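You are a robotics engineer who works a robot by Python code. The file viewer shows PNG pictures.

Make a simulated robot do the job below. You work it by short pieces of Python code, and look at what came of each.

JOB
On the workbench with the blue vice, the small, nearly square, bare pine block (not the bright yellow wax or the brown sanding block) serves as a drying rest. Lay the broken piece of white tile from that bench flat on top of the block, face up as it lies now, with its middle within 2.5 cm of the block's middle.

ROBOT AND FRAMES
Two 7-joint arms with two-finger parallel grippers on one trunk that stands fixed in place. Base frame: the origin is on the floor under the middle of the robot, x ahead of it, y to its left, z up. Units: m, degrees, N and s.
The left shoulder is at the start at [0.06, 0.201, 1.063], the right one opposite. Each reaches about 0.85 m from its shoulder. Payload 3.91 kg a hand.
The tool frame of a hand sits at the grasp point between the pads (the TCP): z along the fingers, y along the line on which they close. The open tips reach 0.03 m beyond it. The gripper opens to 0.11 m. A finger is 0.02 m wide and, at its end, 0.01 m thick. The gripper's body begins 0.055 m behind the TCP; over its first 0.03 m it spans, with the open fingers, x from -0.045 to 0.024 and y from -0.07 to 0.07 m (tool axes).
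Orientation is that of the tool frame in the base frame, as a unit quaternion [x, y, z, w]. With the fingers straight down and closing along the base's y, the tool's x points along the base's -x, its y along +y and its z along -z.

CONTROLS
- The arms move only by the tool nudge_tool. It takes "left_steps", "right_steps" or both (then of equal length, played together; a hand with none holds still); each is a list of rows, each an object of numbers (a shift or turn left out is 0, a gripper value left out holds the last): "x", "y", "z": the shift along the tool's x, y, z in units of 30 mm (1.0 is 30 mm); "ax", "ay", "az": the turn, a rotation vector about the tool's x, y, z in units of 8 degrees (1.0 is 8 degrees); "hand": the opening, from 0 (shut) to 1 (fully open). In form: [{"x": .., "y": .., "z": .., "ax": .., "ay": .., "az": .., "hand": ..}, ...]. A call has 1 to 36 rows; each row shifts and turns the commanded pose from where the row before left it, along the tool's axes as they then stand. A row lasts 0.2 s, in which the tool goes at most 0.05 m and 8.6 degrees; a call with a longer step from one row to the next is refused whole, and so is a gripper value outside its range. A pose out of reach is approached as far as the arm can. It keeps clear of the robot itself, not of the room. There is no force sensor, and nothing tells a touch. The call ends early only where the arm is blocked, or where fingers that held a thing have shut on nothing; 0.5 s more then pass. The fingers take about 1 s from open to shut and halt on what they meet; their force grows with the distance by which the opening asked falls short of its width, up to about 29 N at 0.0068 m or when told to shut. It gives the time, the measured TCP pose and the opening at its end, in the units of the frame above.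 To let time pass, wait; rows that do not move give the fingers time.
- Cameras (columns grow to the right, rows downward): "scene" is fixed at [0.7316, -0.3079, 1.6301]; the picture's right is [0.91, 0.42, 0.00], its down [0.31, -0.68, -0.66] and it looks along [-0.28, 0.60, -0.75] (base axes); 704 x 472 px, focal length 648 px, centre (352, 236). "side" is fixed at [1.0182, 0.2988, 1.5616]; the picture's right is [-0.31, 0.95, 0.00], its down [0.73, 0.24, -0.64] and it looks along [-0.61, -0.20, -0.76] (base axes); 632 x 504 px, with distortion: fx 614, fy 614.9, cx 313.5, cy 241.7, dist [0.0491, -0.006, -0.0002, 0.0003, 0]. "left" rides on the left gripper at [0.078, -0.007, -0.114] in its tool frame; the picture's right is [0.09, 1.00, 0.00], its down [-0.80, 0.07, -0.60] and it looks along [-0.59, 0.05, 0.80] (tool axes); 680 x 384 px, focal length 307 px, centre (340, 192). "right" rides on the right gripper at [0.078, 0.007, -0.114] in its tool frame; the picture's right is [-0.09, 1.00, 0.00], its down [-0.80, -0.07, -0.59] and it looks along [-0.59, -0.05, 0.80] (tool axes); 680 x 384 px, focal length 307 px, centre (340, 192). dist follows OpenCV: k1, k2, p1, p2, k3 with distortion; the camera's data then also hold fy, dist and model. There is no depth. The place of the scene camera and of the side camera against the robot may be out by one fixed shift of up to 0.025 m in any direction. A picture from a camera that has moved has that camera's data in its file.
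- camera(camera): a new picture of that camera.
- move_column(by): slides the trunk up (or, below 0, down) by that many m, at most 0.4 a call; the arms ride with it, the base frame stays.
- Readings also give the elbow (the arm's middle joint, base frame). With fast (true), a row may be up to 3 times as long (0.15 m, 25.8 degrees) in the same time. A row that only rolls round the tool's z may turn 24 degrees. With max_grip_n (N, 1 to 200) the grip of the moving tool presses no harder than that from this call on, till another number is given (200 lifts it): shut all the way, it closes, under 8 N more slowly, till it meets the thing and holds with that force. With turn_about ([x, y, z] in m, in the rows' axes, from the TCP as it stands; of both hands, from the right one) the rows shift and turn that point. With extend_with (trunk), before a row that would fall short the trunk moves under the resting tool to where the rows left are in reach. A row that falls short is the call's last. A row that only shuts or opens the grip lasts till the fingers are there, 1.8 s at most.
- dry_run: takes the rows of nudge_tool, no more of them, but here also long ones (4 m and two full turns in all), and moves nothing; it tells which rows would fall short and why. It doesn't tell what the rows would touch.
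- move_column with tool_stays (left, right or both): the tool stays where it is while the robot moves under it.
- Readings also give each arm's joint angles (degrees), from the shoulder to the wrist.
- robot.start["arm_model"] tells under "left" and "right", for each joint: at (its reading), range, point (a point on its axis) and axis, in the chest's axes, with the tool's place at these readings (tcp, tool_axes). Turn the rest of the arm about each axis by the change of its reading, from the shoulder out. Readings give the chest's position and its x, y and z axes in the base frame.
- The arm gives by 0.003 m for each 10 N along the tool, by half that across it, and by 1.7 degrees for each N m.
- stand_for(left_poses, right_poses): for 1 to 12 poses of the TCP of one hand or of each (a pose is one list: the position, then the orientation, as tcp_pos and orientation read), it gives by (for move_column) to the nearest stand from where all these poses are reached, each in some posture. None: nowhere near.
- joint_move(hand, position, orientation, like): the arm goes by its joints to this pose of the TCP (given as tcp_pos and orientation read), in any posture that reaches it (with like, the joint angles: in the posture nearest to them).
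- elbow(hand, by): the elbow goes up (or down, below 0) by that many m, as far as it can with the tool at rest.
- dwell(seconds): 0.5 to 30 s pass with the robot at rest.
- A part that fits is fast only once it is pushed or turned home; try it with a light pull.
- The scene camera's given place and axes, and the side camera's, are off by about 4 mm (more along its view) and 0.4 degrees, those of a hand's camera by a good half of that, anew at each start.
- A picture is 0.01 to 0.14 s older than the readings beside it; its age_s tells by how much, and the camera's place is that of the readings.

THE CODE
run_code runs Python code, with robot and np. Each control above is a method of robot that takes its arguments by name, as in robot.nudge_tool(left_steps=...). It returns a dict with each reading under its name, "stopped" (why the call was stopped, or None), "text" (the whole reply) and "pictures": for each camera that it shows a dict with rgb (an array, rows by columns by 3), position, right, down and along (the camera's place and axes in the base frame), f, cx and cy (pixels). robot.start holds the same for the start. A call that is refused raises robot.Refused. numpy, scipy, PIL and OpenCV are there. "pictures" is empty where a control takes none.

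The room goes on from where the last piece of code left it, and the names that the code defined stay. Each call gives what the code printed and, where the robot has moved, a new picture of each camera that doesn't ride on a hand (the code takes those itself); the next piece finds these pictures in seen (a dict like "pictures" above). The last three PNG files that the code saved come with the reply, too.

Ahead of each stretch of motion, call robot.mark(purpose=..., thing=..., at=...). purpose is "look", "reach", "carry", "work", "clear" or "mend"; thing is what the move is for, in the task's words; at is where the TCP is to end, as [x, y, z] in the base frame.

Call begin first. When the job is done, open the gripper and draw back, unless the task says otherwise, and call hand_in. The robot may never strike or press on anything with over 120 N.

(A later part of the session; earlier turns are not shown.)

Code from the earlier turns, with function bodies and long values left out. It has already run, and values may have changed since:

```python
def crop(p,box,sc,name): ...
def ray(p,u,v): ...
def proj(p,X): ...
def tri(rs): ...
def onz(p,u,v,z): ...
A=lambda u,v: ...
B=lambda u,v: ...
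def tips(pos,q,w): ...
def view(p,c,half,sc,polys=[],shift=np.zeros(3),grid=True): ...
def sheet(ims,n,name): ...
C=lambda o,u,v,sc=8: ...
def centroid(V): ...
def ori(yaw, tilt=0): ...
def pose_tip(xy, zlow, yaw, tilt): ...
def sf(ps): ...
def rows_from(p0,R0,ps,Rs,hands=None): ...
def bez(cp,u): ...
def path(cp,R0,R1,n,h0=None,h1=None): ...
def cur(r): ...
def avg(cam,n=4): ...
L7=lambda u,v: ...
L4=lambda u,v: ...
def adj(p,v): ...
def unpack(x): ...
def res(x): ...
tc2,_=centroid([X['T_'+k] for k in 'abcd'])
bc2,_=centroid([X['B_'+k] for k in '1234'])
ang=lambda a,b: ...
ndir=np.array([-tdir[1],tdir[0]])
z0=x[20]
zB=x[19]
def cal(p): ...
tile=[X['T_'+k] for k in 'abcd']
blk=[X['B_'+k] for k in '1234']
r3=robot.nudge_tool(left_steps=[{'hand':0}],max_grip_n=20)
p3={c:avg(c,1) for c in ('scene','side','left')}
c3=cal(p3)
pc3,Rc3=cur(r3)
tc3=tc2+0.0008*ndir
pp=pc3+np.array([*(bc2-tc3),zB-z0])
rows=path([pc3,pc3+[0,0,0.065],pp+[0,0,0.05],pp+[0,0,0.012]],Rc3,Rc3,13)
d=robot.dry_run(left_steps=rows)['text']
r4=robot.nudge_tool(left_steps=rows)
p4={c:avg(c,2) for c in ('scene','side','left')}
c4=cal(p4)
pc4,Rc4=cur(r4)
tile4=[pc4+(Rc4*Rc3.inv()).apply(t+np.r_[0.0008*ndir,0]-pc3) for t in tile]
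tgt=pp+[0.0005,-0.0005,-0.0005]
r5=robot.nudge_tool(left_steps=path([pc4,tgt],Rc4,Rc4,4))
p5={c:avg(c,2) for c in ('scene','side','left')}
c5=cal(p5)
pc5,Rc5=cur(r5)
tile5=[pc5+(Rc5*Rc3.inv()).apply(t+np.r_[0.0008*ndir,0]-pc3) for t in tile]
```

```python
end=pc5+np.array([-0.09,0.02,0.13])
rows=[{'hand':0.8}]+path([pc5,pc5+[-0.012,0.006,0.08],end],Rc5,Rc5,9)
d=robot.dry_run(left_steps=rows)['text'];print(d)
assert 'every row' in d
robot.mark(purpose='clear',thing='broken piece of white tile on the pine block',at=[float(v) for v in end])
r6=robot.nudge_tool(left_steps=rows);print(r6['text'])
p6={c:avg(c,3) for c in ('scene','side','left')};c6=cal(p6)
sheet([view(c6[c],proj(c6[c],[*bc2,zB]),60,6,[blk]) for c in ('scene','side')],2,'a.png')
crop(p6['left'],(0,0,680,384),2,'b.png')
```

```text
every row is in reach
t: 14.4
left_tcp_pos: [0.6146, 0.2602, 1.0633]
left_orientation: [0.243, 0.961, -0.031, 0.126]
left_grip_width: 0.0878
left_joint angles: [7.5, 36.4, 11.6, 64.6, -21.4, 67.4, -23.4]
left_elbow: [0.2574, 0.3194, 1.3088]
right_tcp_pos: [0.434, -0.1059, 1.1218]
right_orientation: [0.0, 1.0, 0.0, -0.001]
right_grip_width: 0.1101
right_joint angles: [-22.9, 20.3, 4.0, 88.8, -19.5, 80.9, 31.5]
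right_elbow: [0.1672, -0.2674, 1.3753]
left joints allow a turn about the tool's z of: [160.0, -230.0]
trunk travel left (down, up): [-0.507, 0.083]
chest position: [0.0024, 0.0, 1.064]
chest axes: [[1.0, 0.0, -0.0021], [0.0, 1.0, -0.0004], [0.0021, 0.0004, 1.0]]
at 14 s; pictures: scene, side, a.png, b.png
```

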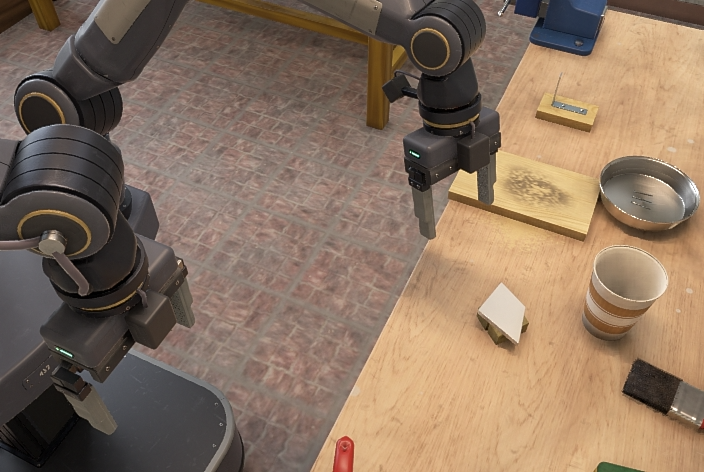

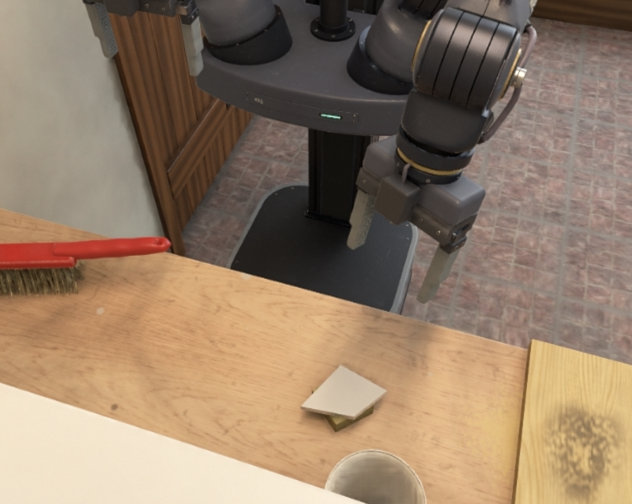

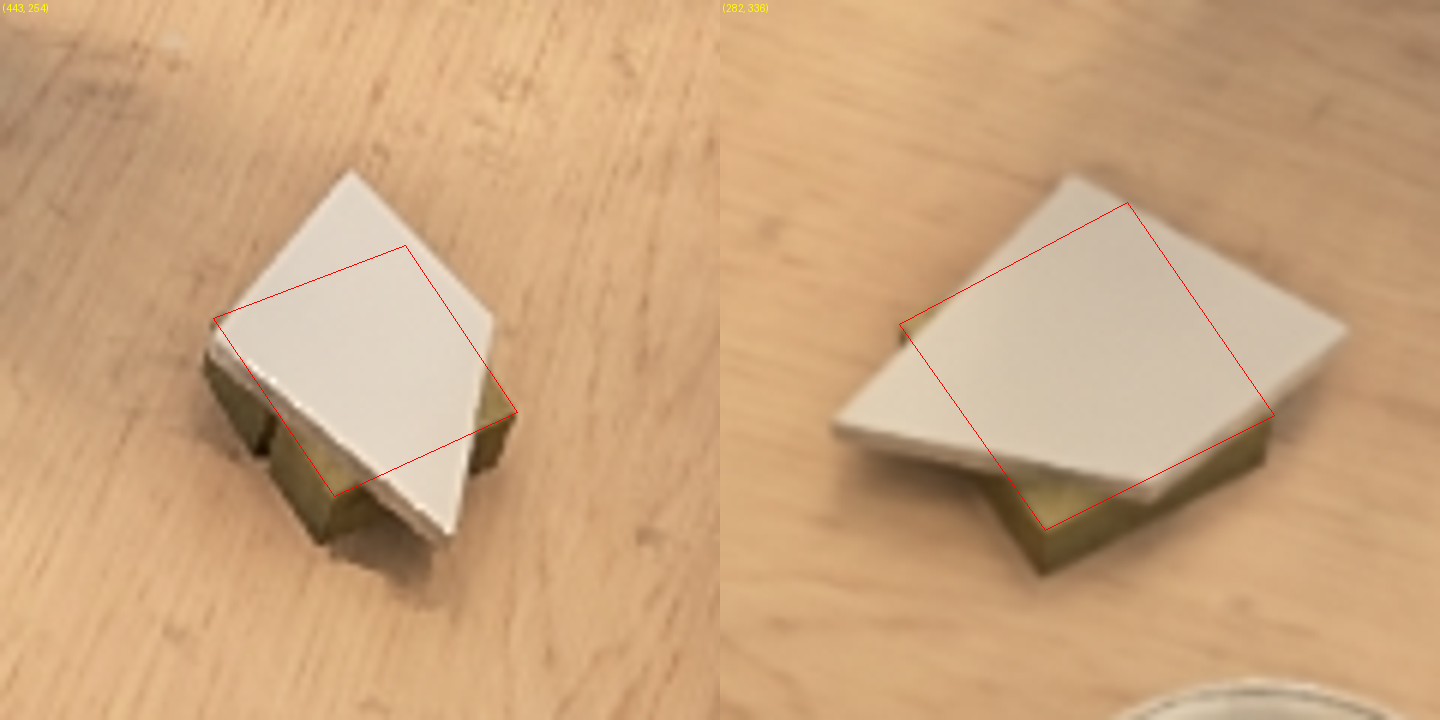

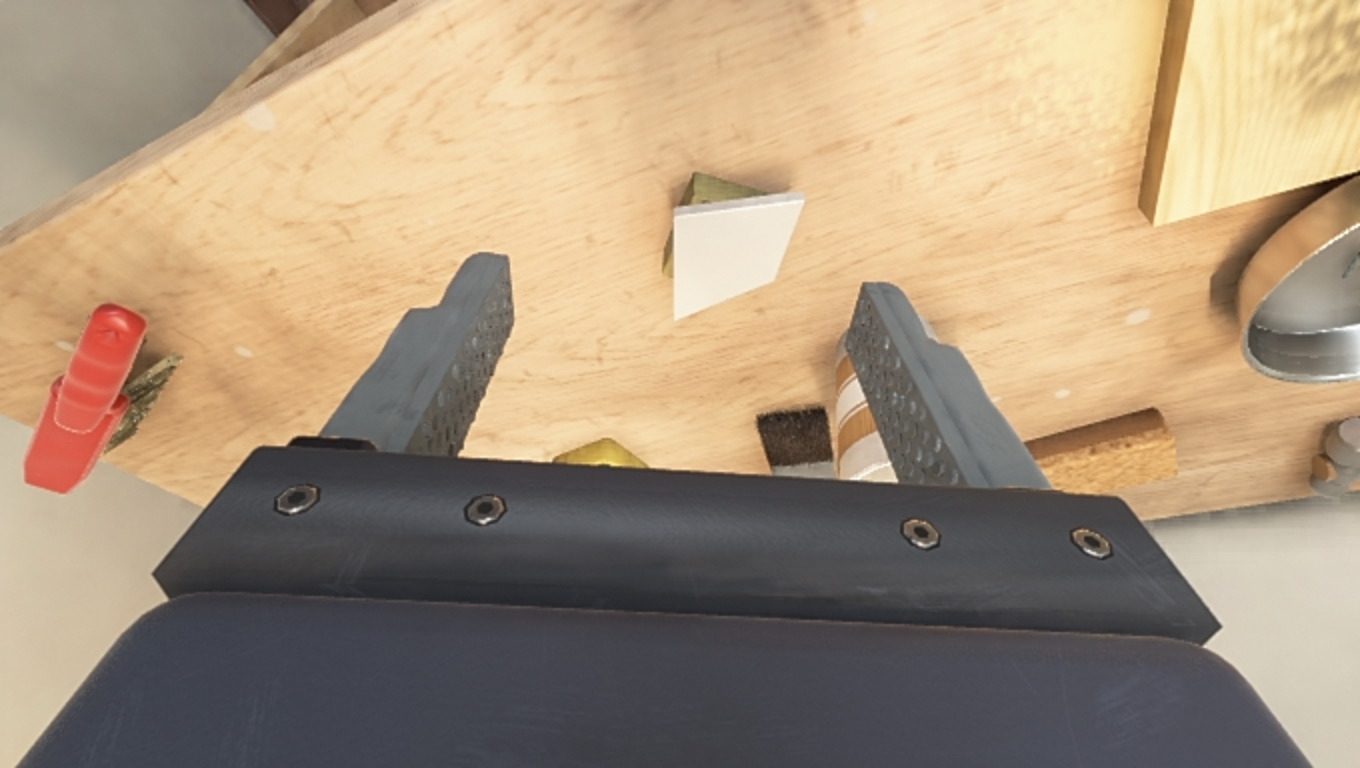

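```python
F=[]
for a,b in (((208,338),(352,172)),((351,168),(631,326)),((495,318),(433,484)),((455,535),(111,420))):
    Y,e=tri([ray(c6['scene'],*C((443,254),*a,6)),ray(c6['side'],*C((282,336),*b,6))]);F.append(Y);print(Y.round(4),np.round(e,4))
print('offset',np.linalg.norm(centroid(F)[0]-bc2))
```

```text
[0.6768 0.2245 0.9088] [0.0001 0.0001]
[0.6921 0.284  0.9098] [0.0003 0.0003]
[0.7336 0.2568 0.9092] [0.0001 0.0001]
[0.7408 0.1966 0.9102] [0.0001 0.0001]
offset 0.0013818253723894627
at 14 s; pictures: none, as the robot has not moved
```

Request:
hand_in()

```text
Handed in.
```

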